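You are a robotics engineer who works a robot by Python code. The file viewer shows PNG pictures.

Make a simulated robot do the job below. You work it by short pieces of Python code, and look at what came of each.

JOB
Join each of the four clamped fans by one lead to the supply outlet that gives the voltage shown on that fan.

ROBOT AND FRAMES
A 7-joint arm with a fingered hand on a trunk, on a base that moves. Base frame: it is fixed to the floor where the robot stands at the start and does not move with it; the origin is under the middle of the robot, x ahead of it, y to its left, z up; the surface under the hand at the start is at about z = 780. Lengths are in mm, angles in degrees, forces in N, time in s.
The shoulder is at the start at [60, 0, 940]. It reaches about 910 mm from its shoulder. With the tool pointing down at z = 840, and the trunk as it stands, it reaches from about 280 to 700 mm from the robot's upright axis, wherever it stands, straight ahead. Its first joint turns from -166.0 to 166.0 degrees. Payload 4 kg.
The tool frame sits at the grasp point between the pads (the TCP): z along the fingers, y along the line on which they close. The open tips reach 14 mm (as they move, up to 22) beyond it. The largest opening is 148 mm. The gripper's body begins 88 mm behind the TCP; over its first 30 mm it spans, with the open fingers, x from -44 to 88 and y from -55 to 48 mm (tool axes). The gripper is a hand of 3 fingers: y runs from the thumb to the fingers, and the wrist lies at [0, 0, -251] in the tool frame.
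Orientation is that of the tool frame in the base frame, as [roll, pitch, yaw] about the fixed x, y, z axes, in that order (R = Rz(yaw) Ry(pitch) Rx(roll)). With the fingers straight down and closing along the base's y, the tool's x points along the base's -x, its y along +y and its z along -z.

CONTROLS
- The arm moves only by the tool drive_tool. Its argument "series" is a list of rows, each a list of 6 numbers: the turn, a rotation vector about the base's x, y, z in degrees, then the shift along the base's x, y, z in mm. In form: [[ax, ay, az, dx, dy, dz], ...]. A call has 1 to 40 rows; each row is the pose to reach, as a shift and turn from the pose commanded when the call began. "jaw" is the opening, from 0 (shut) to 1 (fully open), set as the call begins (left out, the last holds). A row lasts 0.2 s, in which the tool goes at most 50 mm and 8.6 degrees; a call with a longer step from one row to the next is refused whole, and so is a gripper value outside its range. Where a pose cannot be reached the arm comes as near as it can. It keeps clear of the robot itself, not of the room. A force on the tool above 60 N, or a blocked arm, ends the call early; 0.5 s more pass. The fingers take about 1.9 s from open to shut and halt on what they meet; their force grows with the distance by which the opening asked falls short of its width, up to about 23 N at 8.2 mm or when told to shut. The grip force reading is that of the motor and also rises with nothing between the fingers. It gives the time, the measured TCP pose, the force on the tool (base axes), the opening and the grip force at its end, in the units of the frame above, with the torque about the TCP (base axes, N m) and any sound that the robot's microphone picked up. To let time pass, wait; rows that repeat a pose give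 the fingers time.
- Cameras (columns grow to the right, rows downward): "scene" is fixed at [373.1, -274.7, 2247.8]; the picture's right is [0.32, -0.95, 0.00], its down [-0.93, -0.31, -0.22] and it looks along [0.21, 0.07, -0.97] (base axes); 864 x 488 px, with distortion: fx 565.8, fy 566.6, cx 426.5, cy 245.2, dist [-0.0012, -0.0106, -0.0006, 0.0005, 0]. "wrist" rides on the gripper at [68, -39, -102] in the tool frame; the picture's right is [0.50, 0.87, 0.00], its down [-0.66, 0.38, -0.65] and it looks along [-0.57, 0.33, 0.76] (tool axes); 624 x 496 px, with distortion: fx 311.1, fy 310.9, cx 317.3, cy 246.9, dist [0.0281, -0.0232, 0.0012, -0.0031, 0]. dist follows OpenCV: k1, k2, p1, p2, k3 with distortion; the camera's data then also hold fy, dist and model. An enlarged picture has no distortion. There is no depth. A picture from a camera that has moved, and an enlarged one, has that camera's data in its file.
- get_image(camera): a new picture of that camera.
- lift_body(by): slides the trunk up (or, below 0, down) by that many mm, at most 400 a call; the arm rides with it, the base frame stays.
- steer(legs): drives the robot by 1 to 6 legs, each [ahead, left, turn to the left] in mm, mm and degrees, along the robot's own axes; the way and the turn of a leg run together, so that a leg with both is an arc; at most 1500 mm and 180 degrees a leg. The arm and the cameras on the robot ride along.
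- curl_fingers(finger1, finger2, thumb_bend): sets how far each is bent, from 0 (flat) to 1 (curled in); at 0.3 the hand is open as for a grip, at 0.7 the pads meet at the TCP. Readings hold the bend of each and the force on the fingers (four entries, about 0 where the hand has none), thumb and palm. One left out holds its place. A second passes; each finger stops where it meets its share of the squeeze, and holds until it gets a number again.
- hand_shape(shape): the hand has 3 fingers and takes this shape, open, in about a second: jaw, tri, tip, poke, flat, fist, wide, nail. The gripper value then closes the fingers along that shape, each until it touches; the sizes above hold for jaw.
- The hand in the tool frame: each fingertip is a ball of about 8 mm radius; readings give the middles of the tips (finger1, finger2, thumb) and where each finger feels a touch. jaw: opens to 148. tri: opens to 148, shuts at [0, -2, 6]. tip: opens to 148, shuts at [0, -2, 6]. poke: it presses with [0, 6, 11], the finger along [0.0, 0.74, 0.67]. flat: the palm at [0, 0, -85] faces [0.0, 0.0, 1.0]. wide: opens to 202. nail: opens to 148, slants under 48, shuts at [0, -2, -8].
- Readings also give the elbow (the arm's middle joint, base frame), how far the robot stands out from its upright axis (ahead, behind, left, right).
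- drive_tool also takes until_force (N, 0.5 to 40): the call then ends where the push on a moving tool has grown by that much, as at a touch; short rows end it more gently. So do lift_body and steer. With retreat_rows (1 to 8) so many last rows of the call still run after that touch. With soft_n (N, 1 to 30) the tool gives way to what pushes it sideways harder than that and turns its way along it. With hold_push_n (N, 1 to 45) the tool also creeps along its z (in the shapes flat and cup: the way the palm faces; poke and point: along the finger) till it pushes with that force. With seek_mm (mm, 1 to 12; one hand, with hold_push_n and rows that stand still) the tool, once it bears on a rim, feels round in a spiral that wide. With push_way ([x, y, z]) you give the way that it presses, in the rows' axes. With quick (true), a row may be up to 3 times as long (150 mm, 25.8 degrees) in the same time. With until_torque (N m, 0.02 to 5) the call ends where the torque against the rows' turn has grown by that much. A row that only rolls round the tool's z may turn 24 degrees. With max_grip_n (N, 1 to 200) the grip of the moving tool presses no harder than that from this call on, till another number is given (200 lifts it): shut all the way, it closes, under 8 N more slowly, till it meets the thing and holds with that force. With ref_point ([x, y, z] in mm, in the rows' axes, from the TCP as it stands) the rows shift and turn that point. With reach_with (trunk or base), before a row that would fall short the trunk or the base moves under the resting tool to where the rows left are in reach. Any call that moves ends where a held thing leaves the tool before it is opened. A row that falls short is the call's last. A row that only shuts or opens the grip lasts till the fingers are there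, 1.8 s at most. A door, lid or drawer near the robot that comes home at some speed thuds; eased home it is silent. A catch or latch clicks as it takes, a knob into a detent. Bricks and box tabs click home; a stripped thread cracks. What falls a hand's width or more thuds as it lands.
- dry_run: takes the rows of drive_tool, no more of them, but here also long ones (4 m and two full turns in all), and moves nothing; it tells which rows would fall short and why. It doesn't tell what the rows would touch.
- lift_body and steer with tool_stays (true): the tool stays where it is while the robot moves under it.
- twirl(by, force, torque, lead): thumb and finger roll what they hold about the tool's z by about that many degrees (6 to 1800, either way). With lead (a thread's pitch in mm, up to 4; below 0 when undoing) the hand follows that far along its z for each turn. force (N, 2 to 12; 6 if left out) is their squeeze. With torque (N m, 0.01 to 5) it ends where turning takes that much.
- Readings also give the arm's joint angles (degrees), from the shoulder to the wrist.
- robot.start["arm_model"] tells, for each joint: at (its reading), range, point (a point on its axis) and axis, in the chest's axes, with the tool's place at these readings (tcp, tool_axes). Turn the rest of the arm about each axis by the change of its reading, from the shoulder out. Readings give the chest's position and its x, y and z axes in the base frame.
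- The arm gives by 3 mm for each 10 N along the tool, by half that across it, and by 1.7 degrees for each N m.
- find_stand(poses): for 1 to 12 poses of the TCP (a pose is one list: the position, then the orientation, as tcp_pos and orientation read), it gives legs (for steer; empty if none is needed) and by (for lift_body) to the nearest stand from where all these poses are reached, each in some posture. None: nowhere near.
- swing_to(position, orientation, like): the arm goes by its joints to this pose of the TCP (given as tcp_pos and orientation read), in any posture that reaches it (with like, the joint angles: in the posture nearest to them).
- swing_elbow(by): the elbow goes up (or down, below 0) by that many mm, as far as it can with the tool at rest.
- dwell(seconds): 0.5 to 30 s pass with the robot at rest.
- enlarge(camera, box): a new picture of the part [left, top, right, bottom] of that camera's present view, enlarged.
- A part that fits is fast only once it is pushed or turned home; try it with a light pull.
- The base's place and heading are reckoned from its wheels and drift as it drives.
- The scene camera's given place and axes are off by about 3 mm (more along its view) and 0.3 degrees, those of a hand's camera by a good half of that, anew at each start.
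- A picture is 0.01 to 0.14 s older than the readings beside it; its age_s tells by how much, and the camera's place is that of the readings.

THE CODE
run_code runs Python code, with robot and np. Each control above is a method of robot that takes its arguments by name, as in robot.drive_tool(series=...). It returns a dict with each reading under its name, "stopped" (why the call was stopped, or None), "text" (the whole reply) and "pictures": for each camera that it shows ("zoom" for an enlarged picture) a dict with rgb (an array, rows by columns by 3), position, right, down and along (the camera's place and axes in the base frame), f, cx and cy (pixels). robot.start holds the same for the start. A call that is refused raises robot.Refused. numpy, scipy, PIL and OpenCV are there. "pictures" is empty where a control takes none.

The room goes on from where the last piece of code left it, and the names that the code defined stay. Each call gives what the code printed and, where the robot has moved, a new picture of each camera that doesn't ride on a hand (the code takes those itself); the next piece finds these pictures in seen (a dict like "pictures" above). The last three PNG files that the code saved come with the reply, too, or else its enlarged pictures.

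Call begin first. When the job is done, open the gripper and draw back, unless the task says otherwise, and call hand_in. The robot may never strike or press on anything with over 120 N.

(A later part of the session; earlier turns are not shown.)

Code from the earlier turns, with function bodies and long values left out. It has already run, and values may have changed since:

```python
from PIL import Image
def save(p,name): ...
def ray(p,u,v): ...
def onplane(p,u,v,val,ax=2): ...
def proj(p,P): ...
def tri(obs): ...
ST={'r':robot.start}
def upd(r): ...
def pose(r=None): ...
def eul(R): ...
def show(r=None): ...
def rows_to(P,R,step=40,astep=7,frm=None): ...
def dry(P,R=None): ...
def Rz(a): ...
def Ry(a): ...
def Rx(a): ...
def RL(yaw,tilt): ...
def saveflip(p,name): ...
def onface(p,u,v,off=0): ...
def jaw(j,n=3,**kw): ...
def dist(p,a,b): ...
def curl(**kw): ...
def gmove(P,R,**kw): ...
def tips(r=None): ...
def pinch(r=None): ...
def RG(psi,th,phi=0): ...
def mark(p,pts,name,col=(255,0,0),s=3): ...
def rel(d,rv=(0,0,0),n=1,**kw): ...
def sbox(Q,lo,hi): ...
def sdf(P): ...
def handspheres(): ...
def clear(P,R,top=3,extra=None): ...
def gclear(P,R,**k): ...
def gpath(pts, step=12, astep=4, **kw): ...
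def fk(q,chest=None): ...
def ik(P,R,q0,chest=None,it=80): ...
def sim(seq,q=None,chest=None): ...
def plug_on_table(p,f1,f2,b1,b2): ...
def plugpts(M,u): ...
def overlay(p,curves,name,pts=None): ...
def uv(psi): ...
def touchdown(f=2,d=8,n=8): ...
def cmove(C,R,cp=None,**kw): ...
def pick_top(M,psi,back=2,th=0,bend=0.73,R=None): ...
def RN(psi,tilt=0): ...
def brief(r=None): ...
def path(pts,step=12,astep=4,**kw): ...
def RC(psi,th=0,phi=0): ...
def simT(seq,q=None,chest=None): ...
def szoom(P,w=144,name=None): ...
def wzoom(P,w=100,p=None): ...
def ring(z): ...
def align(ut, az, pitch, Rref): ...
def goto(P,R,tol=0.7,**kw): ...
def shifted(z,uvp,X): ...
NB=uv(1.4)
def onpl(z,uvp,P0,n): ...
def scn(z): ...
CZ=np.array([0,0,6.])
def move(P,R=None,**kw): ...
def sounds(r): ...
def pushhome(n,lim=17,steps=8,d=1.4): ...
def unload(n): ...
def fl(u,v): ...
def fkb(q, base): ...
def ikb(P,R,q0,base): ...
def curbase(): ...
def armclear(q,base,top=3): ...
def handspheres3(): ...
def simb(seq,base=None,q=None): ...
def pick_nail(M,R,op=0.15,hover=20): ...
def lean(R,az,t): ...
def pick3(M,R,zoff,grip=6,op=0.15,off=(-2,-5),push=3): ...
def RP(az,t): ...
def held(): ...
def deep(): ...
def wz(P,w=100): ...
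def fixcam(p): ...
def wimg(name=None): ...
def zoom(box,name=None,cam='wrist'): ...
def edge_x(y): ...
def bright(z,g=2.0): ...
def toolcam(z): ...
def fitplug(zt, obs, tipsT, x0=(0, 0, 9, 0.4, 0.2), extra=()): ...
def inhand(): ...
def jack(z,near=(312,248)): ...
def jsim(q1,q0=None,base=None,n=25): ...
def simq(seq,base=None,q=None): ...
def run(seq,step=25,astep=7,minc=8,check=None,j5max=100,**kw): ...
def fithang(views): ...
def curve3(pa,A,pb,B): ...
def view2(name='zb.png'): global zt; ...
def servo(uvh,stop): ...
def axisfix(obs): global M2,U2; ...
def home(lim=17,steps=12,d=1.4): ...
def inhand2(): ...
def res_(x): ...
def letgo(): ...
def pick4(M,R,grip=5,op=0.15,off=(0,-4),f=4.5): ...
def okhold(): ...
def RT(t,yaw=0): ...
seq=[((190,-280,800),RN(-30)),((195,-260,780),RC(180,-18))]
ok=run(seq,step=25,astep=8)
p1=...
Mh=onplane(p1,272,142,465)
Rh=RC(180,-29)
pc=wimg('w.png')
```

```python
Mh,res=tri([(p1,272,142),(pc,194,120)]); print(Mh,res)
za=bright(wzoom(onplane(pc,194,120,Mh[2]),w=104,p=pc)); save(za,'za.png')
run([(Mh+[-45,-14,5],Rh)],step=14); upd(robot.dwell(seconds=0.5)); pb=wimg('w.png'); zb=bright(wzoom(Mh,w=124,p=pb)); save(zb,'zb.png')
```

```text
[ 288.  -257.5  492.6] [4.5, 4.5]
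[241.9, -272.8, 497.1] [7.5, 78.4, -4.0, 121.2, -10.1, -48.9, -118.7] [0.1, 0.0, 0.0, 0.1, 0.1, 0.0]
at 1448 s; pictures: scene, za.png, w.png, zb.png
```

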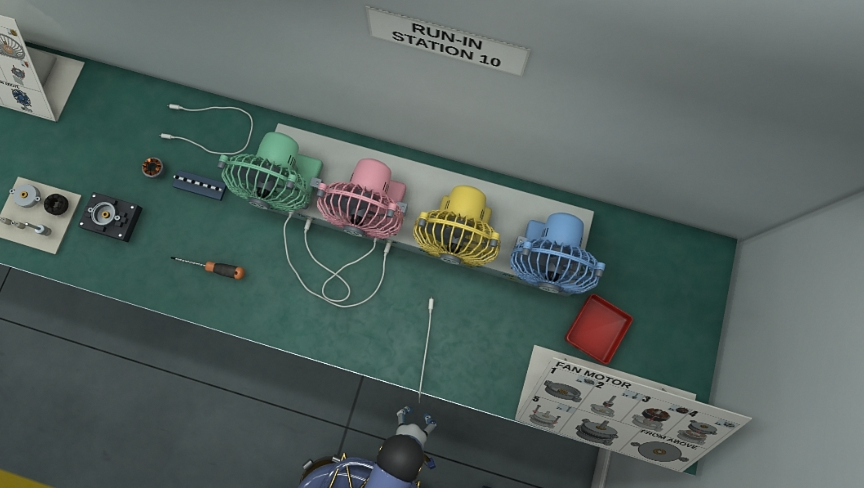

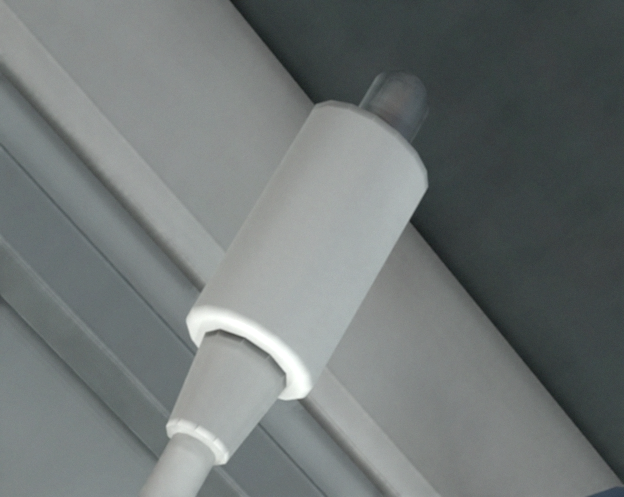

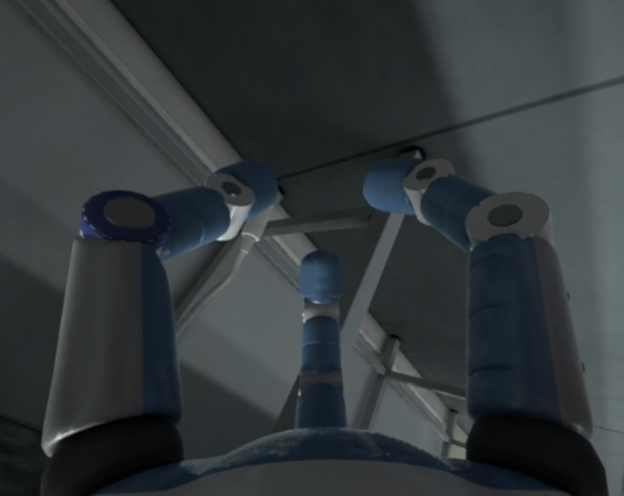

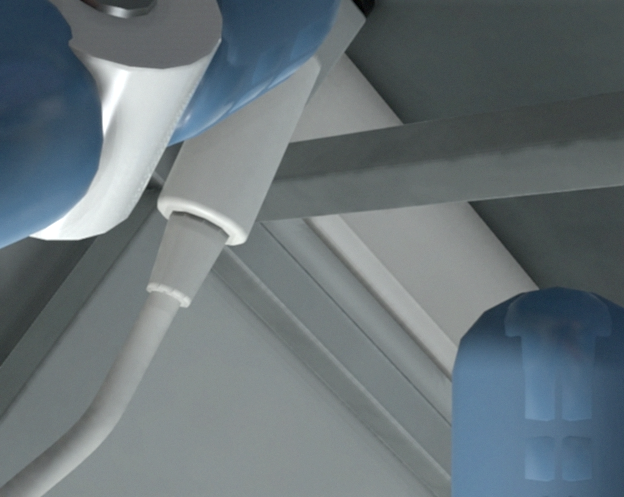

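```python
run([(Mh+[-35,-28,-8],Rh)],step=10); upd(robot.dwell(seconds=4))
ims=[];ps=[]
for i in range(3):
    upd(robot.dwell(seconds=0.5)); p_=wimg(); ps.append(p_); ims.append(bright(p_)['rgb'][120:360,170:400])
Image.fromarray(np.hstack(ims)).resize((1380,480)).save('m.png')
```

```text
[253.6, -286.5, 484.3] [9.0, 80.3, -4.6, 117.2, -11.9, -47.5, -117.8] [0.0, 0.0, 0.1, 0.0, 0.0, 0.0]
at 1454 s; pictures: scene, m.png
```

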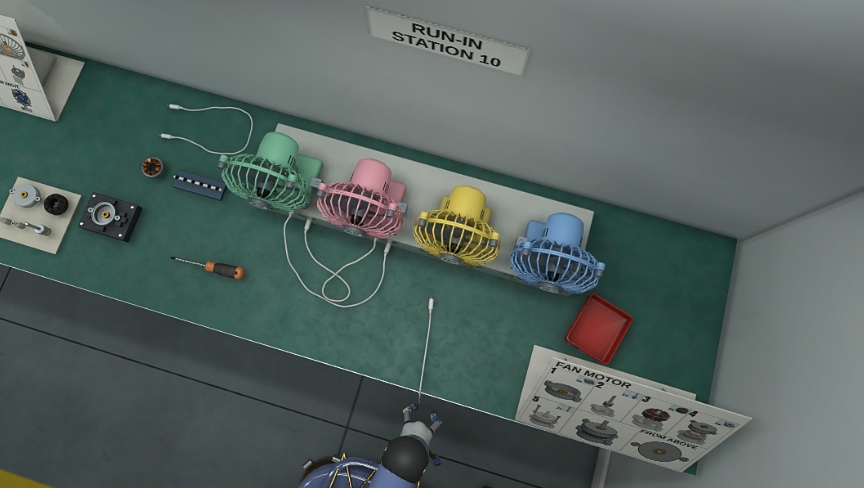

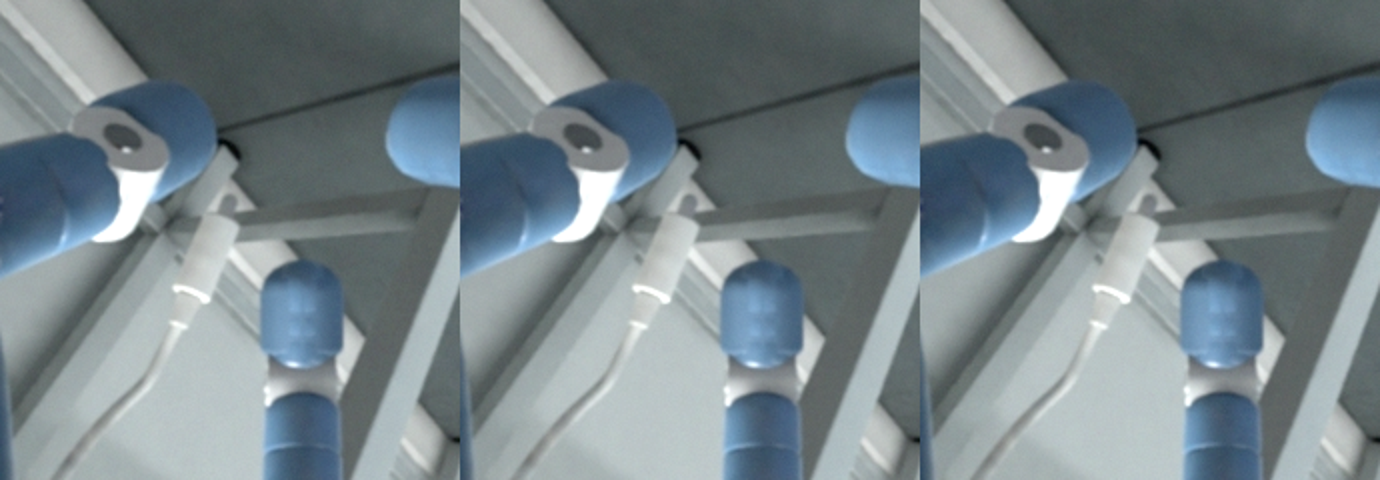

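```python
pb=ps[-1]
Mh,res=tri([(pb,170+103,120+129),(pc,194,120)]); print(Mh,res)
zb=bright(zoom([211,200,335,299])); save(zb,'zb.png')
run([(Mh+[-75,35,45],Rh)],step=15); upd(robot.dwell(seconds=0.5)); pc=wimg('w.png'); za=bright(wzoom(Mh,w=104,p=pc)); save(za,'za.png')
```

```text
[ 314.4 -258.5  472.5] [0.4, 0.4]
[240.2, -223.6, 519.6] [0.5, 75.6, -1.0, 125.1, -1.8, -49.6, -119.1] [0.0, 0.1, 0.1, 0.0, 0.1, 0.1]
at 1456 s; pictures: scene, zb.png, w.png, za.png
```

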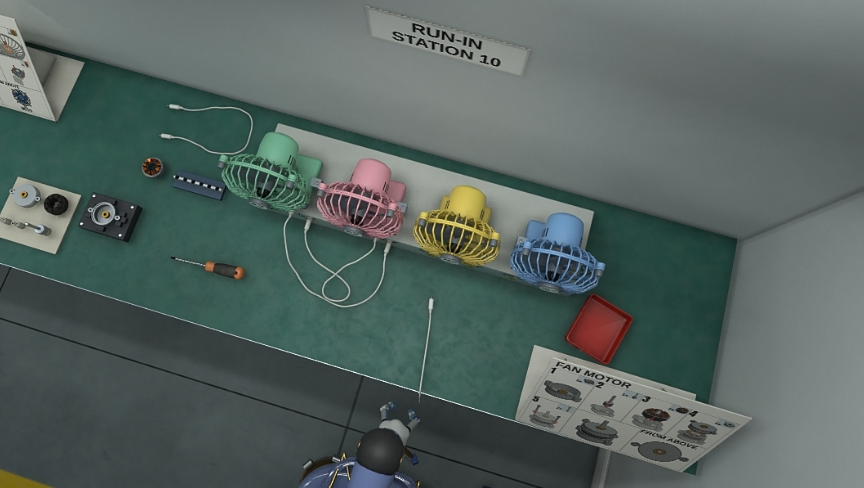

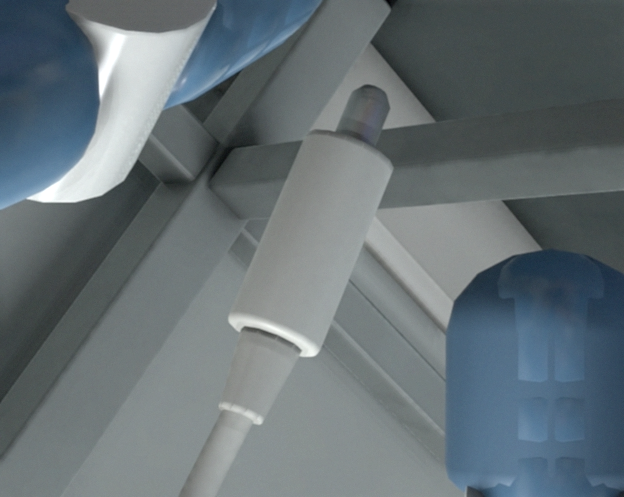

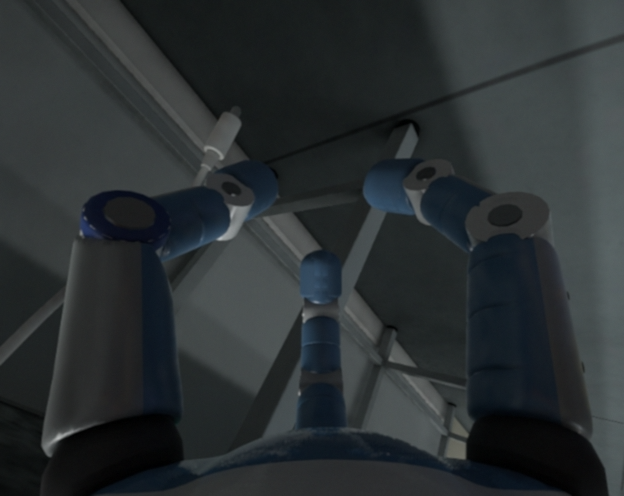

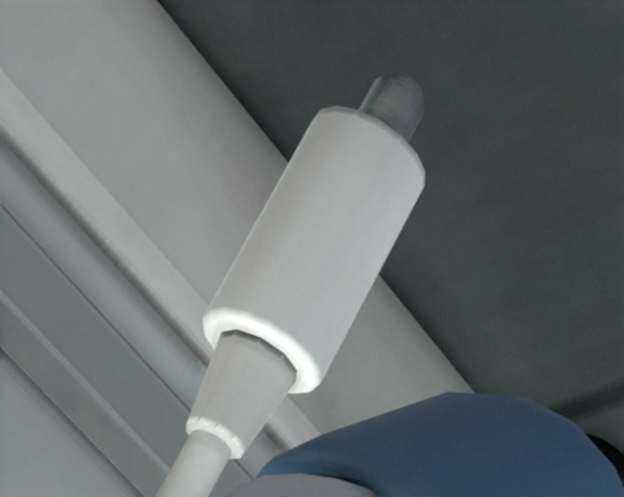

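```python
Mh,Uh=fithang([(za,[(-12.7,261,352),(-23,215,440),(19.5,395,102)]),(zb,[(-12.7,274,336),(-23,241,413),(19.5,367,105)])])
C3=curve3(pc,[(203,172),(62,295),(30,326),(3,358)],pb,[(257,288),(250,305),(243,315),(222,335),(200,360),(185,385),(178,400)]); print(C3-Mh)
```

```text
M [ 316.1 -257.8  471.3] u [-0.03, -0.24, -0.97] cost 1.5
[[  0.3   5.9  25.9]
 [  5.6   3.  102.1]
 [ -5.7  -1.7 108.9]
 [-25.9  -9.4 113. ]]
at 1456 s; pictures: none, as the robot has not moved
```

```python
Rh=RC(135,-30); print(np.degrees(np.arccos(Rh[:,2]@Uh)))
G=Mh-Uh*2.5
ok=run([(G+uv(135)*45-Rh@CZ,Rh)],step=12,astep=6)
if ok:
    cmove(G,Rh,cp=CZ,step=5); upd(robot.dwell(seconds=1.0)); brief(); print(ST['r']['joint angles'],armclear(np.array(ST['r']['joint angles']),curbase()))
    print('chuck',pose()[0]+pose()[1]@CZ,G)
    zb=bright(zoom([240,140,410,310])); overlay(zb,plugpts(Mh,Uh),'zb.png',pts=[pose()[0]+pose()[1]@CZ]); wimg('w.png')
H24=np.array([668,-392,811.])
seq=[((250,-245,520),RC(150,-27)),((225,-250,640),RC(175,-20)),((220,-260,780),RC(180,-8)),((250,-290,950),RC(180,0)),((290,-320,970),RC(90,0)),((340,-360,960),RC(0,10)),((470,-390,900),RC(1.4,45)),((560,-392,840),RC(1.4,72)),((630,-392,815),RC(1.4,74))]
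print('\n'.join(simq(seq)[4]))
```

```text
24.139172252415953
[281.3, -220.1, 477.9] [-9.5, 80.2, 4.4, 106.3, 51.2, -37.4, -115.1] [0.1, 0.1, 0.1, 0.0, 0.1, 0.1] 
[314.0, -257.7, 478.7] F [0.1, 0.0, 0.4] w 41.6 tips [[25.0, 14.6, 5.5], [-24.1, 14.0, 5.9], [-0.8, -29.6, 6.4]] ff [0.0, 0.1, 0.0, 0.0, 0.0, 0.0] touch None 
[-6.2, 79.7, 1.1, 102.2, 49.7, -32.1, -118.3] [(62, 'table', 'fore'), (314, 'sign', 'fore'), (365, 'cage', 'upper')]
chuck [ 316.1 -259.8  473.5] [ 316.2 -257.2  473.7]
[ 250. -245.  520.] q [  -0.9   72.1    4.2  122.    27.4  -41.2 -113.8] err 0.0 (80, 'table', 'wrist') (78, 'table', 'fore')
[ 225. -250.  640.] q [   8.1   46.7    2.8  138.5    3.4  -25.2 -125.1] err 0.0 (85, 'table', 'body') (132, 'table', 'fore')
[ 220. -260.  780.] q [   9.8   19.6    2.5  133.9    0.8   18.6 -128.5] err 0.0 (72, 'table', 'f150') (174, 'table', 'fore')
[ 250. -290.  950.] q [  11.9    9.5    1.3  108.9   -0.3   61.6 -130.6] err 0.0 (84, 'table', 'f150') (260, 'table', 'fore')
[ 290. -320.  970.] q [  5.3  15.9 -10.   96.8   3.   67.6 -46.2] err 0.0 (181, 'table', 'f150') (274, 'sign', 'fore')
[ 340. -360.  960.] q [ -0.9  20.6 -24.4  94.3  14.2  58.2  31.8] err 0.0 (133, 'sign', 'f150') (235, 'sign', 'fore')
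[ 470. -390.  900.] q [ 31.3  30.8  11.5 102.1  63.3  13.1 -23.4] err 0.0 (61, 'sign', 'f150') (144, 'sign', 'fore')
[ 560. -392.  840.] q [ 67.3  90.1  77.6  95.2  14.4 -26.1 -38.6] err 0.0 (37, 'table', 'f150') (96, 'sign', 'fore')
[ 630. -392.  815.] q [ 55.8  95.9  78.9  75.3  10.9 -18.6 -39.3] err 0.0 (10, 'table', 'f150') (67, 'table', 'fore')
at 1462 s; pictures: scene, zb.png, w.png
```

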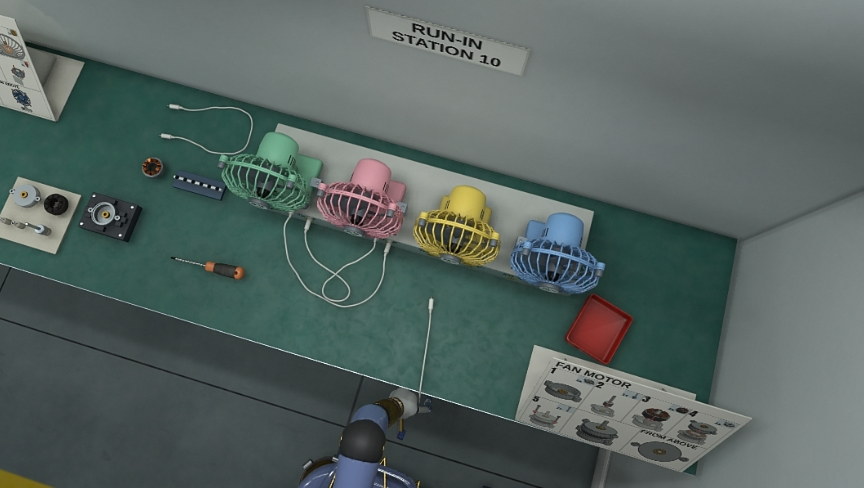

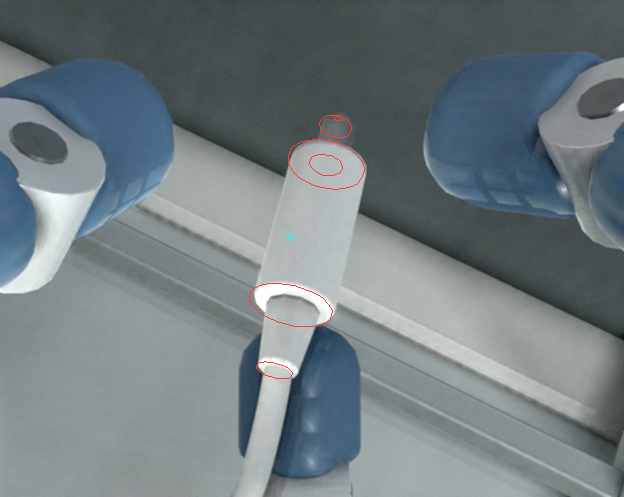

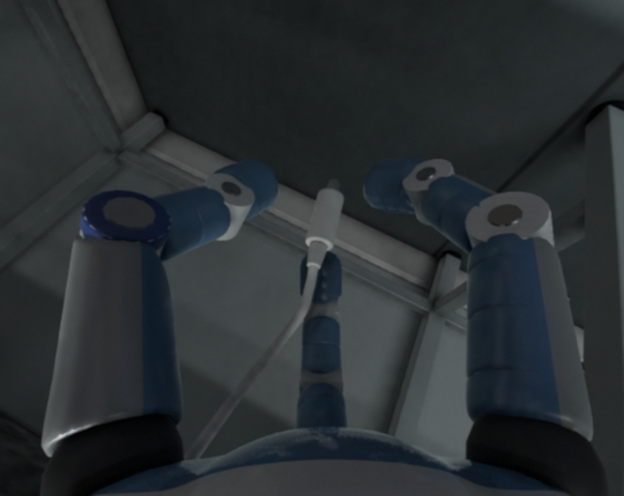

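```python
_sdf0=sdf
def sdf(P):
    out=_sdf0(P); out['rack']=sbox(np.atleast_2d(P),[-1500,-1200,0],[65,-582,2000]); return out
seq=[((250,-245,520),RC(150,-27)),((225,-250,640),RC(175,-20)),((220,-250,780),RC(180,-8)),((250,-245,950),RC(180,0)),((290,-240,970),RC(90,0)),((340,-235,960),RC(-2,10)),((470,-240,900),RC(-2,55)),((500,-250,880),RC(-2,72)),((550,-385,860),RC(1.4,73))]
print('\n'.join(simq(seq+[((635,-392,815),RC(1.4,74))])[4]))
```

```text
[ 250. -245.  520.] q [  -0.9   72.1    4.2  122.    27.4  -41.2 -113.8] err 0.0 (80, 'table', 'wrist') (78, 'table', 'fore')
[ 225. -250.  640.] q [   8.1   46.7    2.8  138.5    3.4  -25.2 -125.1] err 0.0 (85, 'table', 'body') (132, 'table', 'fore')
[ 220. -250.  780.] q [   6.6   19.5    0.9  134.1    1.7   18.5 -127.7] err 0.0 (72, 'table', 'f150') (174, 'table', 'fore')
[ 250. -245.  950.] q [   4.4    8.6    0.3  110.1   -0.1   61.3 -124.3] err 0.0 (84, 'table', 'f150') (208, 'rack', 'chest')
[ 290. -240.  970.] q [ -4.3  13.9  -8.6  99.5   2.3  66.8 -35.2] err 0.0 (180, 'table', 'f150') (208, 'rack', 'chest')
[ 340. -235.  960.] q [-15.4  16.4 -21.2  99.6   7.7  55.2  53.5] err 0.0 (179, 'table', 'f150') (208, 'rack', 'chest')
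[ 470. -240.  900.] q [ 19.7  27.5  20.8 117.7  17.8 -19.9  35.9] err 0.0 (106, 'table', 'f150') (208, 'rack', 'chest')
[ 500. -250.  880.] q [ 25.2  41.2  25.8 118.4   2.7 -48.5  41.3] err 0.0 (77, 'table', 'f150') (150, 'table', 'fore')
[ 550. -385.  860.] q [ 41.6  53.1  27.6  99.1 -28.3 -35.9  54.1] err 0.0 (56, 'table', 'f150') (112, 'sign', 'fore')
[ 635. -392.  815.] q [ 35.3  69.1  28.3  73.7 -33.4 -27.6  56.7] err 0.0 (10, 'table', 'f150') (67, 'table', 'fore')
at 1462 s; pictures: none, as the robot has not moved
```

```python
rel([0,2.2,0.5],n=1)
jaw(0.16,2)
r=jaw(0,4,max_grip_n=6); brief()
zt=inhand(); save(zt,'za.png')
if held():
    ok=run(seq,step=28,astep=8,check=held)
upd(robot.dwell(seconds=0.5)); brief()
zt=inhand(); save(zt,'zb.png'); w1=wimg('w.png')
```

```text
[314.6, -254.6, 480.0] F [-0.6, -0.4, -0.5] w 9.1 tips [[11.4, 5.9, 6.1], [-10.1, 6.2, 5.8], [-0.2, -11.5, 5.1]] ff [4.8, 5.1, 0.0, 0.1, 4.9, 0.0] touch [[5.9, 2.8, 7.2], [-5.1, 3.2, 5.1], [0.0, -6.1, 5.3]] 
[248.6, -243.7, 519.8] [-1.2, 72.2, 4.2, 121.8, 28.5, -40.9, -114.3] [4.9, 4.9, 0.1, 0.0, 4.9, 0.0] [[5.5, 2.6, 7.2], [-5.8, 2.6, 4.8], [0.3, -5.6, 5.1]]
[225.5, -250.6, 639.7] [8.3, 46.3, 2.6, 138.5, 2.8, -24.8, -124.5] [5.0, 4.7, 0.0, 0.1, 5.2, 0.0] [[5.6, 2.9, 6.8], [-4.0, 3.1, 5.1], [0.7, -6.3, 4.8]]
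[220.4, -250.9, 781.5] [7.5, 19.3, 1.2, 133.9, 2.2, 19.1, -128.6] [4.9, 4.6, 0.0, 0.0, 4.9, 0.0] [[5.6, 2.7, 6.7], [-5.0, 3.3, 5.3], [0.7, -6.6, 5.6]]
[250.6, -245.7, 946.9] [5.9, 8.5, 1.7, 110.4, -0.4, 60.8, -124.1] [5.5, 4.7, 0.1, 0.1, 5.3, 0.0] [[5.7, 2.7, 6.2], [-3.6, 3.6, 4.9], [0.2, -6.6, 4.2]]
[289.0, -239.0, 971.4] [-2.5, 13.4, -6.6, 99.6, 1.8, 66.8, -34.4] [5.2, 4.4, 0.1, 0.0, 5.1, 0.0] [[6.1, 2.7, 5.2], [-4.6, 3.2, 4.4], [0.8, -6.4, 4.1]]
[341.6, -234.4, 961.5] [-12.7, 16.0, -18.1, 99.4, 6.7, 55.3, 54.4] [5.7, 4.5, 0.1, 0.0, 5.2, 0.0] [[6.5, 2.9, 6.6], [-3.2, 2.9, 5.1], [1.2, -6.4, 5.1]]
[469.8, -241.2, 898.8] [16.2, 27.1, 16.5, 117.7, 15.5, -19.9, 39.3] [5.2, 4.7, 0.0, 0.1, 4.8, 0.0] [[5.5, 3.0, 5.9], [-4.0, 2.7, 5.4], [0.7, -6.0, 4.9]]
[497.5, -248.7, 881.1] [24.4, 40.7, 24.3, 118.8, 1.2, -48.8, 43.4] [4.8, 4.4, 0.0, 0.0, 4.5, 0.1] [[5.7, 2.7, 5.4], [-4.3, 3.4, 5.2], [1.6, -6.4, 4.6]]
[553.6, -385.0, 859.5] [40.3, 52.7, 25.9, 98.3, -28.6, -35.5, 56.2] [4.9, 4.2, 0.0, 0.1, 5.0, 0.0] [[6.1, 2.4, 5.4], [-4.8, 3.1, 5.3], [0.5, -5.8, 5.1]]
[553.6, -385.1, 859.1] F [0.1, 0.8, 0.1] w 9.9 tips [[10.8, 6.9, 4.7], [-9.4, 6.0, 5.4], [-0.2, -11.5, 5.1]] ff [4.8, 4.3, 0.1, 0.0, 4.9, 0.1] touch [[6.2, 3.3, 6.4], [-5.3, 2.8, 4.8], [0.9, -6.1, 5.4]]
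at 1483 s; pictures: scene, za.png, zb.png, w.png
```

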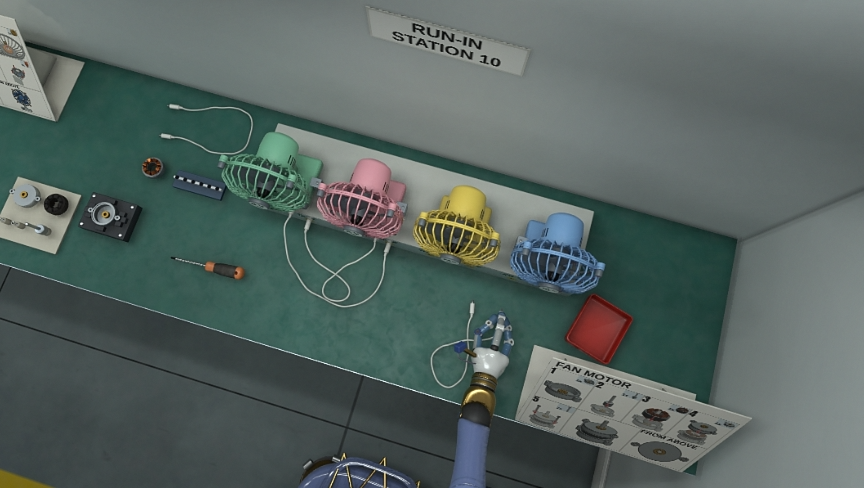

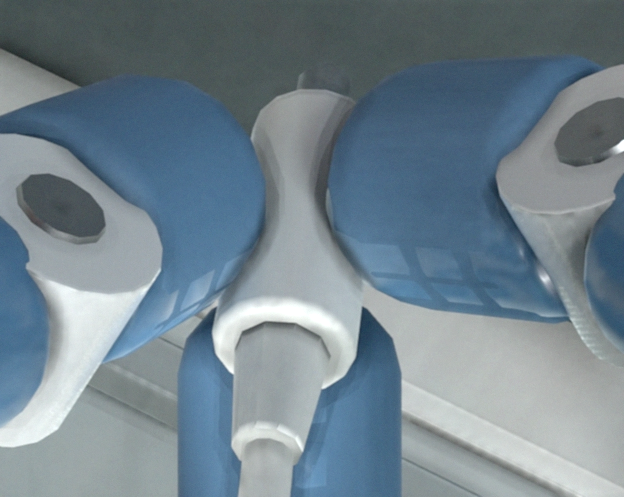

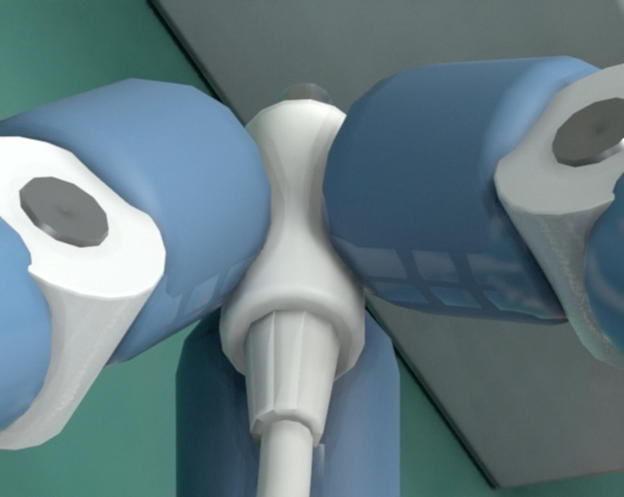

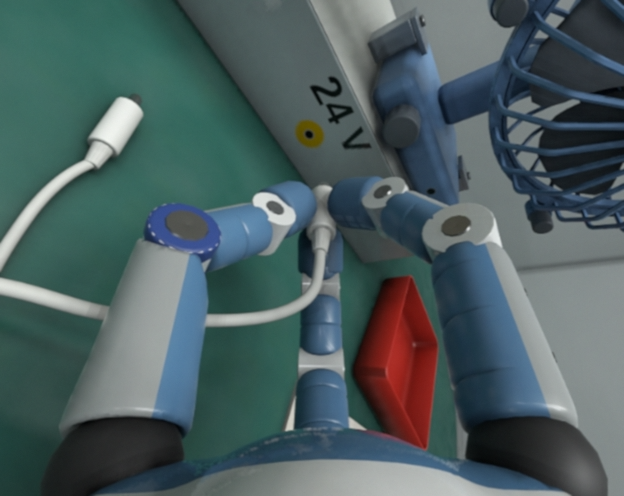

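```python
MT,UT=fitplug(zt,[(-12.7,292,330),(-23,286,431),(19.5,307,104)],ST['r']['fingertips'])
overlay(zt,plugpts(MT,UT),'za.png'); TP=MT+UT*22.3
H0=onplane(w1,310,134,811); print(H0)
z1=wzoom(H0,w=104,p=w1); e1=ring(z1); print(e1)
Ri=align(UT,1.4,8,RC(1.4,74)); print(np.round(Ri[:,2],3).tolist())
cmove(H0+[-60,-35,20],Ri,cp=TP,step=12,astep=5); upd(robot.dwell(seconds=0.5))
z2=wzoom(H0,w=104); e2=ring(z2); print(e2)
cmove(H0+[-35,0,5],Ri,cp=TP,step=10,astep=5,until_force=5); upd(robot.dwell(seconds=0.5)); brief()
z3=wzoom(H0,w=104); e3=ring(z3); print(e3); save(z3,'z2.png')
obs=[(z_,*e_[0]) for z_,e_ in((z1,e1),(z2,e2),(z3,e3)) if e_]
Hh,res=tri(obs); print(Hh,res)
zt=inhand(); overlay(zt,plugpts(MT,UT),'zb.png')
```

```text
M [ 2.1  0.8 11.3] u [0.13, -0.01, 0.99] tilt 7.4 az -4.4 cost 4.1 tip [ 4.9  0.6 33.5]
[ 672.1 -388.   811. ]
((306.0223693847656, 250.03152465820312), (55.84947967529297, 66.91036987304688), 128.6578826904297)
[0.969, -0.048, -0.243]
((292.8346862792969, 247.1339111328125), (77.4719009399414, 93.4914779663086), 145.9071044921875)
[602.7, -387.4, 819.5] F [-0.3, 0.1, 0.3] w 10.1 tips [[10.8, 6.9, 4.7], [-10.7, 5.9, 4.6], [-0.2, -11.5, 5.1]] ff [5.4, 4.5, 0.0, 0.1, 5.0, 0.0] touch [[5.2, 3.4, 4.8], [-4.2, 2.3, 4.4], [1.0, -5.6, 5.3]] 
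((296.1784362792969, 262.079345703125), (73.09147644042969, 85.05181884765625), 109.80695343017578)
[ 669.  -386.8  811. ] [0.7, 0.4, 0.7]
at 1488 s; pictures: scene, za.png, z2.png, zb.png
```

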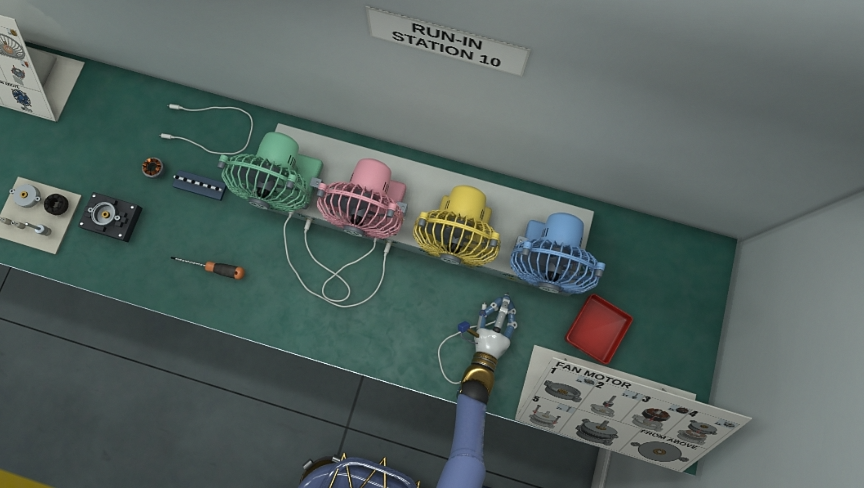

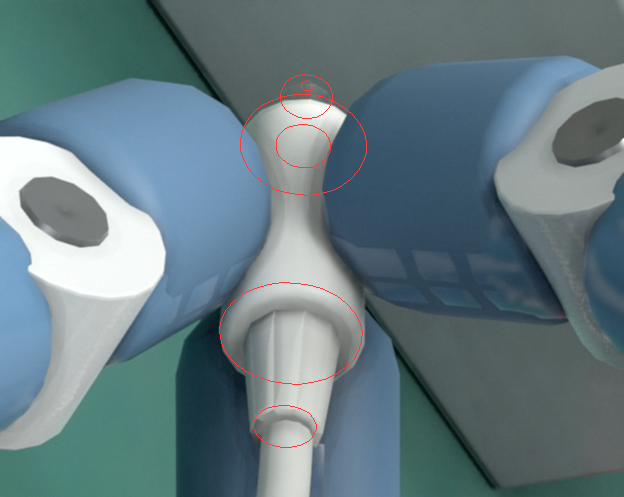

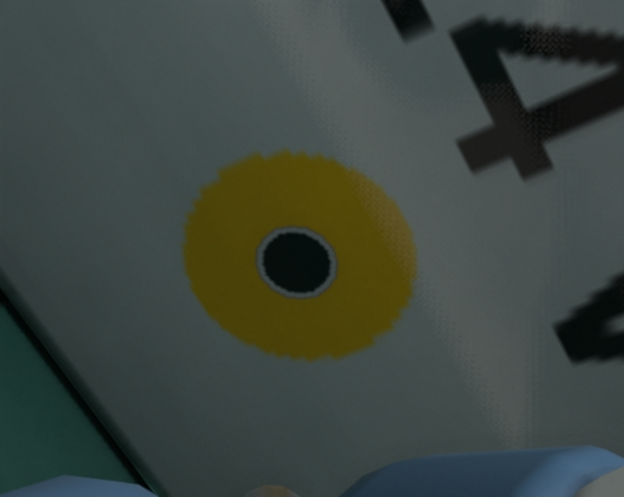

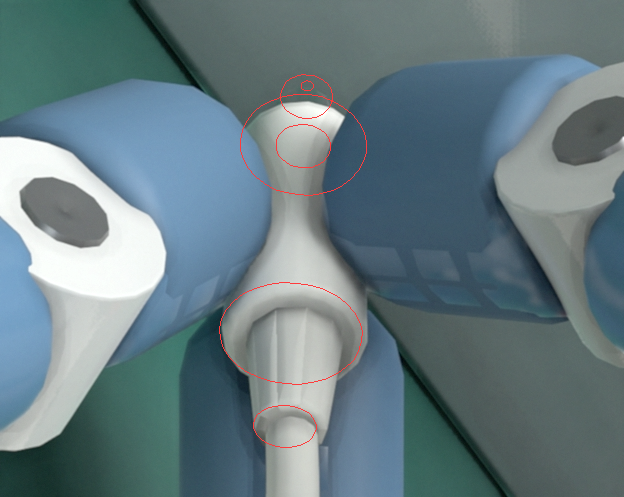

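```python
MT,UT=fitplug(zt,[(-12.7,294,328),(-23,292,427),(19.5,303,108)],ST['r']['fingertips']); TP=MT+UT*22.3
Hh=Hh+NB*1.0
cmove(Hh-NB*5,Ri,cp=TP,step=5,astep=3,until_force=4); upd(robot.dwell(seconds=0.5)); brief()
zt=inhand(); p_,R_=pose(); overlay(zt,plugpts(MT,UT),'zb.png',pts=[R_.T@(Hh-p_)]); print(ring(zt),jack(zt,(310,60)))
```

```text
M [ 1.5  1.2 12.3] u [0.1, -0.02, 0.99] tilt 6.1 az -10.1 cost 4.5 tip [ 3.8  0.7 34.5]
[631.8, -386.9, 815.6] F [-0.5, 0.1, -0.8] w 9.8 tips [[10.8, 6.9, 4.7], [-10.7, 5.9, 4.6], [-0.2, -11.5, 5.1]] ff [4.9, 4.5, 0.0, 0.1, 4.5, 0.0] touch [[6.1, 2.8, 5.8], [-3.3, 2.9, 5.3], [1.0, -5.5, 5.0]] 
((311.70294189453125, 46.21128845214844), (62.94594192504883, 79.22655487060547), 105.72998809814453) ((311.6449279785156, 46.43723678588867), (47.80012130737305, 60.78913497924805), 106.94951629638672)
at 1491 s; pictures: scene, zb.png
```

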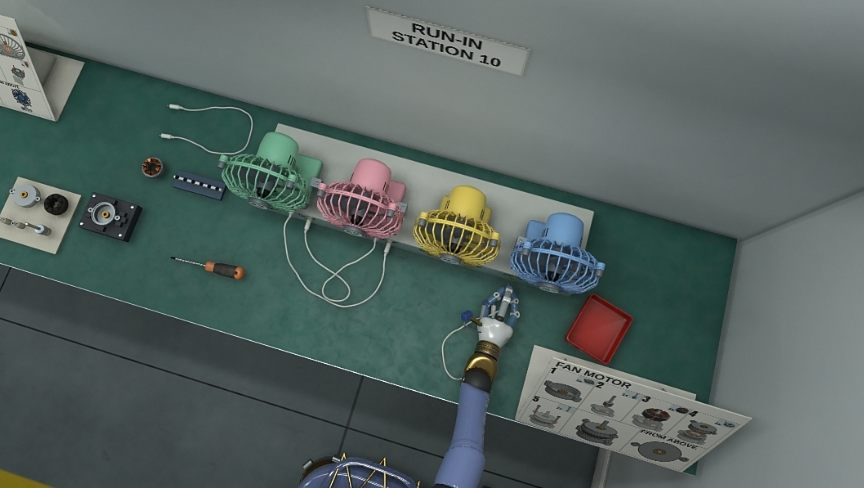

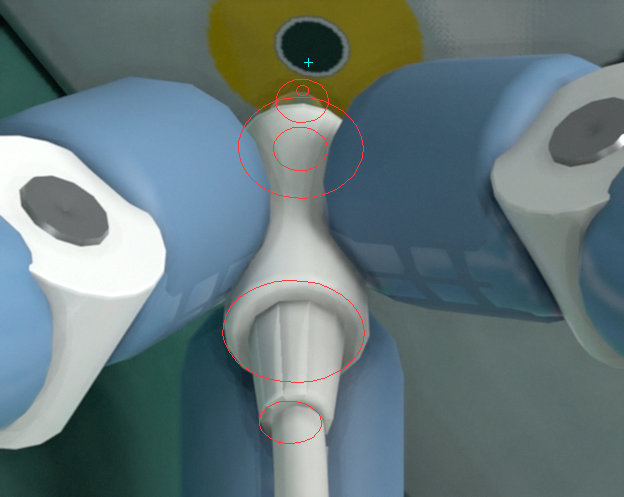

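```python
TP=onpl(zt,(297,105),TP,UT); Hh=Hh+NB*0.7
d=servo((311.7,46.3),0); lat=d-NB*(d@NB)
rel(lat,n=1)
r=rel(NB*(d@NB+4.0)+[0,0,-0.5],n=8,until_force=3.0); brief()
upd(robot.dwell(seconds=0.5)); print(ST['r']['mean force'],pose()[0]+pose()[1]@TP)
zt=inhand(); overlay(zt,plugpts(MT,UT),'zb.png')
```

```text
hole-tip [4.7 3.  2.5]
[639.7, -383.9, 819.1] F [-0.7, -0.3, 0.0] w 9.5 tips [[11.1, 6.5, 4.3], [-8.8, 5.6, 6.7], [-0.2, -11.5, 5.1]] ff [5.6, 4.3, 0.0, 0.0, 4.4, 0.0] touch [[5.9, 3.1, 5.7], [-4.0, 4.5, 4.7], [0.6, -5.9, 4.6]] 
[-0.24, 0.0, -0.19] [ 673.7 -385.6  812.8]
at 1494 s; pictures: scene, zb.png
```

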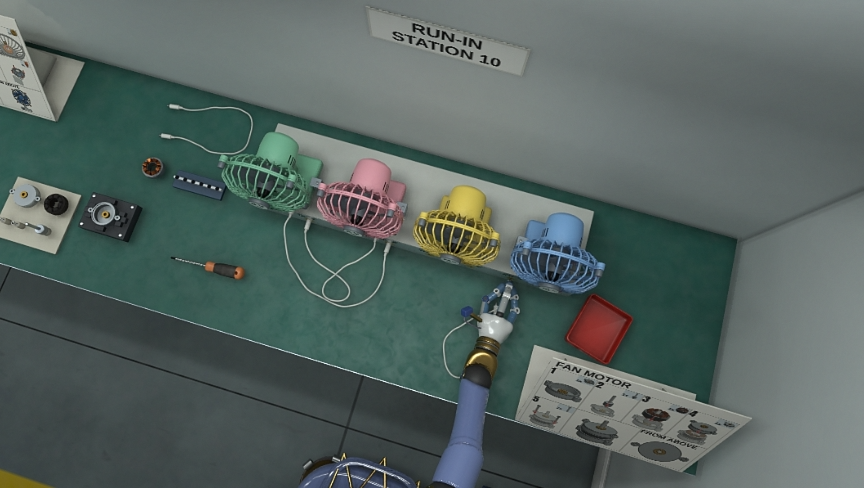

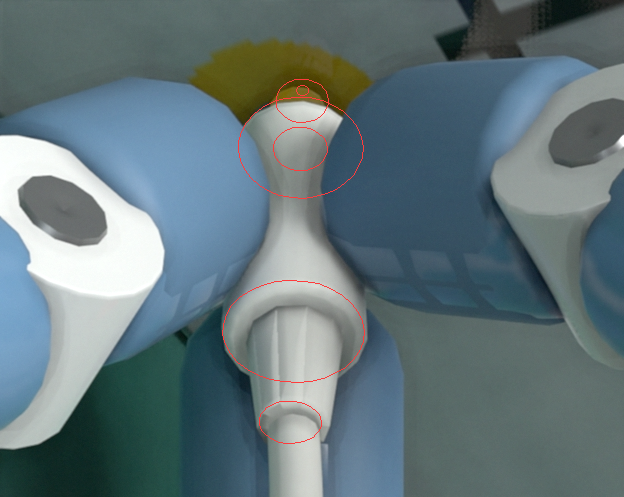

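```python
a=zt['rgb'].astype(float); m=((a[...,0]>a[...,2]*1.8+12)&(a[...,1]>a[...,2]*1.5+8)&(a[...,0]>a[...,1]*0.9))
ys=[(x,np.argmax(m[:,x])) for x in range(195,370,8) if m[:130,x].any()]; print(ys)
p_,R_=pose(); nT=R_.T@NB
Hc=onpl(zt,(279,135),TP,nT); d=R_@(Hc-onpl(zt,(303,103),TP,nT)); print(d)
rel(-NB*3+d,n=3); upd(robot.dwell(seconds=0.5)); brief()
zt=inhand(); overlay(zt,plugpts(MT,UT),'zb.png')
```

```text
[(195, np.int64(77)), (203, np.int64(67)), (211, np.int64(64)), (219, np.int64(53)), (227, np.int64(50)), (235, np.int64(47)), (243, np.int64(44)), (251, np.int64(44)), (259, np.int64(46)), (267, np.int64(43)), (275, np.int64(41)), (283, np.int64(45)), (291, np.int64(43)), (299, np.int64(47)), (307, np.int64(46)), (315, np.int64(50)), (323, np.int64(53)), (331, np.int64(57)), (339, np.int64(58)), (347, np.int64(63)), (355, np.int64(68)), (363, np.int64(73))]
[ 0.1 -2.7 -4.5]
[636.2, -386.3, 814.9] F [0.2, -0.6, -0.2] w 9.5 tips [[11.1, 6.5, 4.3], [-8.8, 5.6, 6.7], [-0.2, -11.5, 5.1]] ff [5.6, 4.6, 0.0, 0.0, 4.6, 0.0] touch [[6.3, 3.3, 5.3], [-4.6, 4.2, 4.7], [0.9, -6.2, 4.9]]
at 1495 s; pictures: scene, zb.png
```

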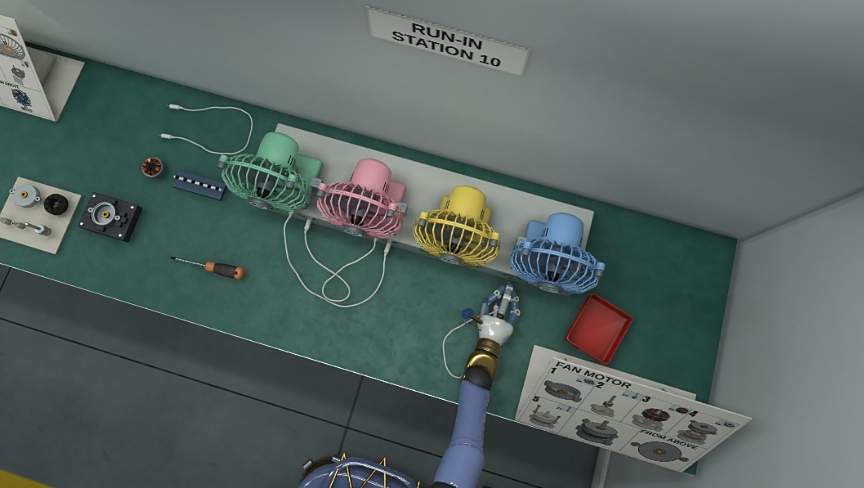

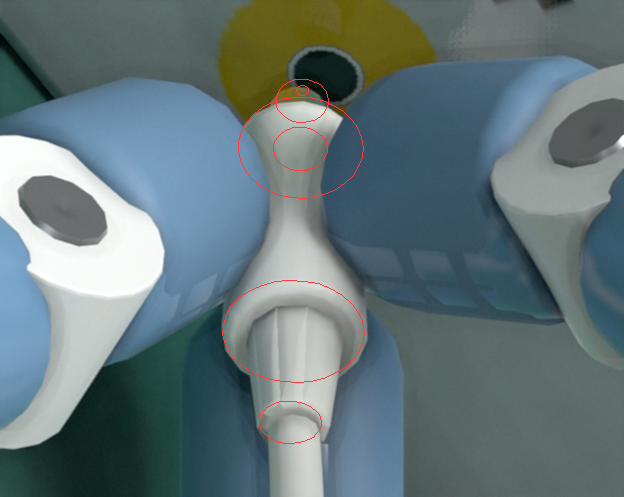

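```python
Hh=np.array([674.0,-386.8,811.]); TP=onpl(zt,(303,102),TP,UT)
d=servo((325,77),0); lat=d-NB*(d@NB)
rel(lat,n=1)
r=rel(NB*(d@NB+3.5),n=7,until_force=3.0); brief()
upd(robot.dwell(seconds=0.5)); print(ST['r']['mean force'],pose()[0]+pose()[1]@TP)
zt=inhand(); overlay(zt,plugpts(MT,UT),'zb.png')
```

```text
hole-tip [ 3.6 -0.3  1.7]
[642.9, -386.5, 816.4] F [-0.5, -0.1, 0.3] w 9.2 tips [[11.1, 6.5, 4.3], [-9.9, 4.8, 4.6], [-0.2, -11.5, 5.1]] ff [5.6, 4.9, 0.0, 0.0, 4.7, 0.0] touch [[5.7, 2.7, 5.7], [-4.3, 2.9, 4.4], [0.6, -6.6, 4.3]] STOP:stopped in row 7: the force on the tool changed by as much as was asked; the commanded pose now lies on the row's line, as far along as the tool got
[-0.88, 0.23, 0.37] [ 677.1 -388.1  810.7]
at 1499 s; pictures: scene, zb.png
```

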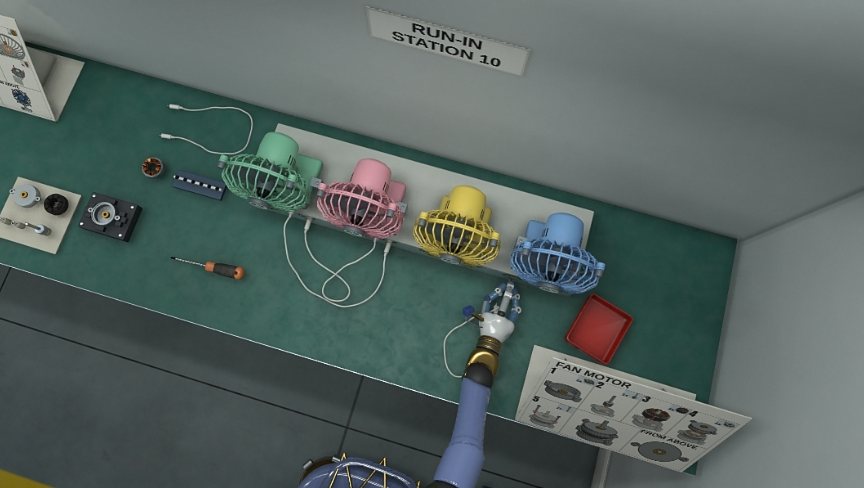

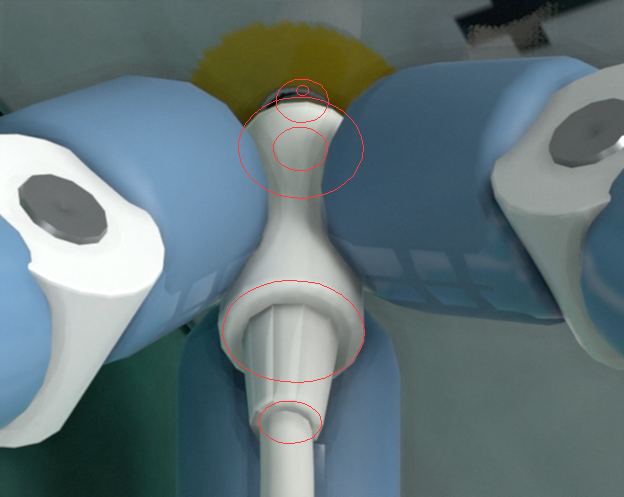

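```python
r=rel(NB*2.2+[0,0,-1.5],n=3,until_force=4); r=rel(NB*0.8+[0,-0.3,-1.8],n=3,until_force=4); upd(robot.dwell(seconds=0.5)); brief(); print(ST['r']['mean force'])
zt=inhand(); overlay(zt,plugpts(MT,UT),'zb.png'); wimg('w.png')
```

```text
[644.2, -387.4, 813.9] F [-5.3, 0.6, 2.3] w 9.1 tips [[11.1, 6.5, 4.3], [-10.0, 5.6, 5.8], [-0.2, -11.5, 5.1]] ff [7.2, 4.7, 0.0, 0.0, 4.9, 0.0] touch [[5.5, 2.8, 5.7], [-5.4, 3.7, 5.0], [0.0, -4.5, 4.4]] 
[-6.07, 0.05, 1.53]
at 1501 s; pictures: scene, zb.png, w.png
```

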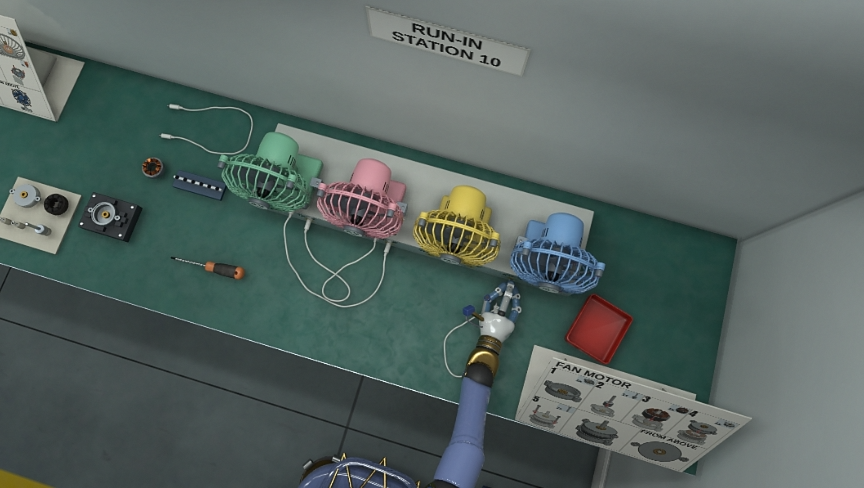

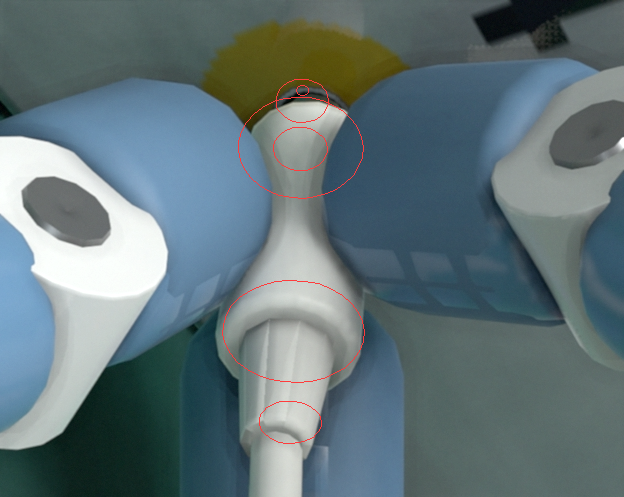

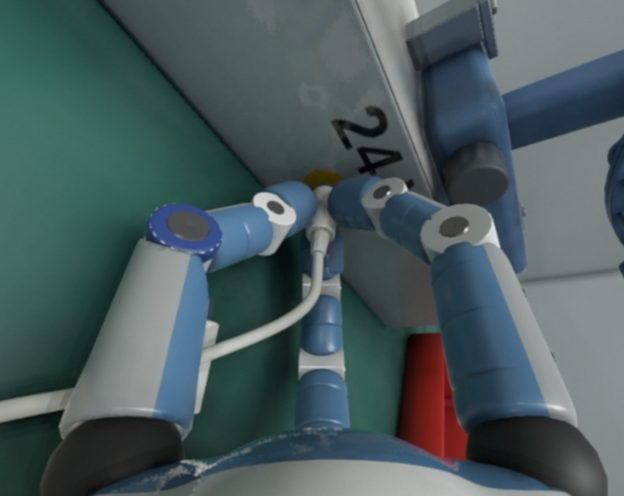

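```python
jaw(0,2,max_grip_n=10); jaw(0,3,max_grip_n=14); brief()
sn=home(); print(sn); brief()
zt=inhand(); save(zt,'za.png')
```

```text
[644.7, -387.3, 813.7] F [-4.7, 0.1, 2.1] w 9.2 tips [[9.9, 6.2, 5.3], [-9.1, 6.3, 5.0], [-0.3, -10.4, 4.8]] ff [14.1, 11.9, 0.0, 0.1, 11.9, 0.0] touch [[6.1, 2.2, 5.4], [-4.0, 4.1, 5.7], [0.5, -5.8, 5.3]] 
[644.9, -387.1, 814.1] [-5.19, -0.3, 0.34] [13.7, 12.3, 0.0, 0.1, 12.1, 0.0] [] None
[645.5, -387.6, 814.0] [-8.39, 0.04, 0.08] [13.7, 12.6, 0.0, 0.0, 12.8, 0.0] [] None
[645.8, -387.6, 815.1] [-12.24, 1.02, 0.97] [14.7, 12.6, 0.0, 0.1, 14.2, 0.0] [] None
[646.0, -388.3, 813.6] [-14.68, 1.51, 0.15] [14.2, 13.1, 0.1, 0.0, 15.0, 0.1] [] None
[646.6, -388.4, 813.0] [-18.26, 0.48, 0.16] [15.6, 15.0, 0.0, 0.0, 17.0, 0.0] [] None
False
[646.6, -388.4, 813.0] F [-17.3, 0.8, 0.6] w 10.2 tips [[10.4, 6.6, 3.5], [-8.2, 4.7, 5.0], [-0.3, -10.4, 4.8]] ff [15.6, 15.0, 0.0, 0.0, 17.0, 0.0] touch [[5.9, 2.9, 5.6], [-5.0, 3.1, 4.3], [0.3, -6.0, 4.8]]
at 1507 s; pictures: scene, za.png
```

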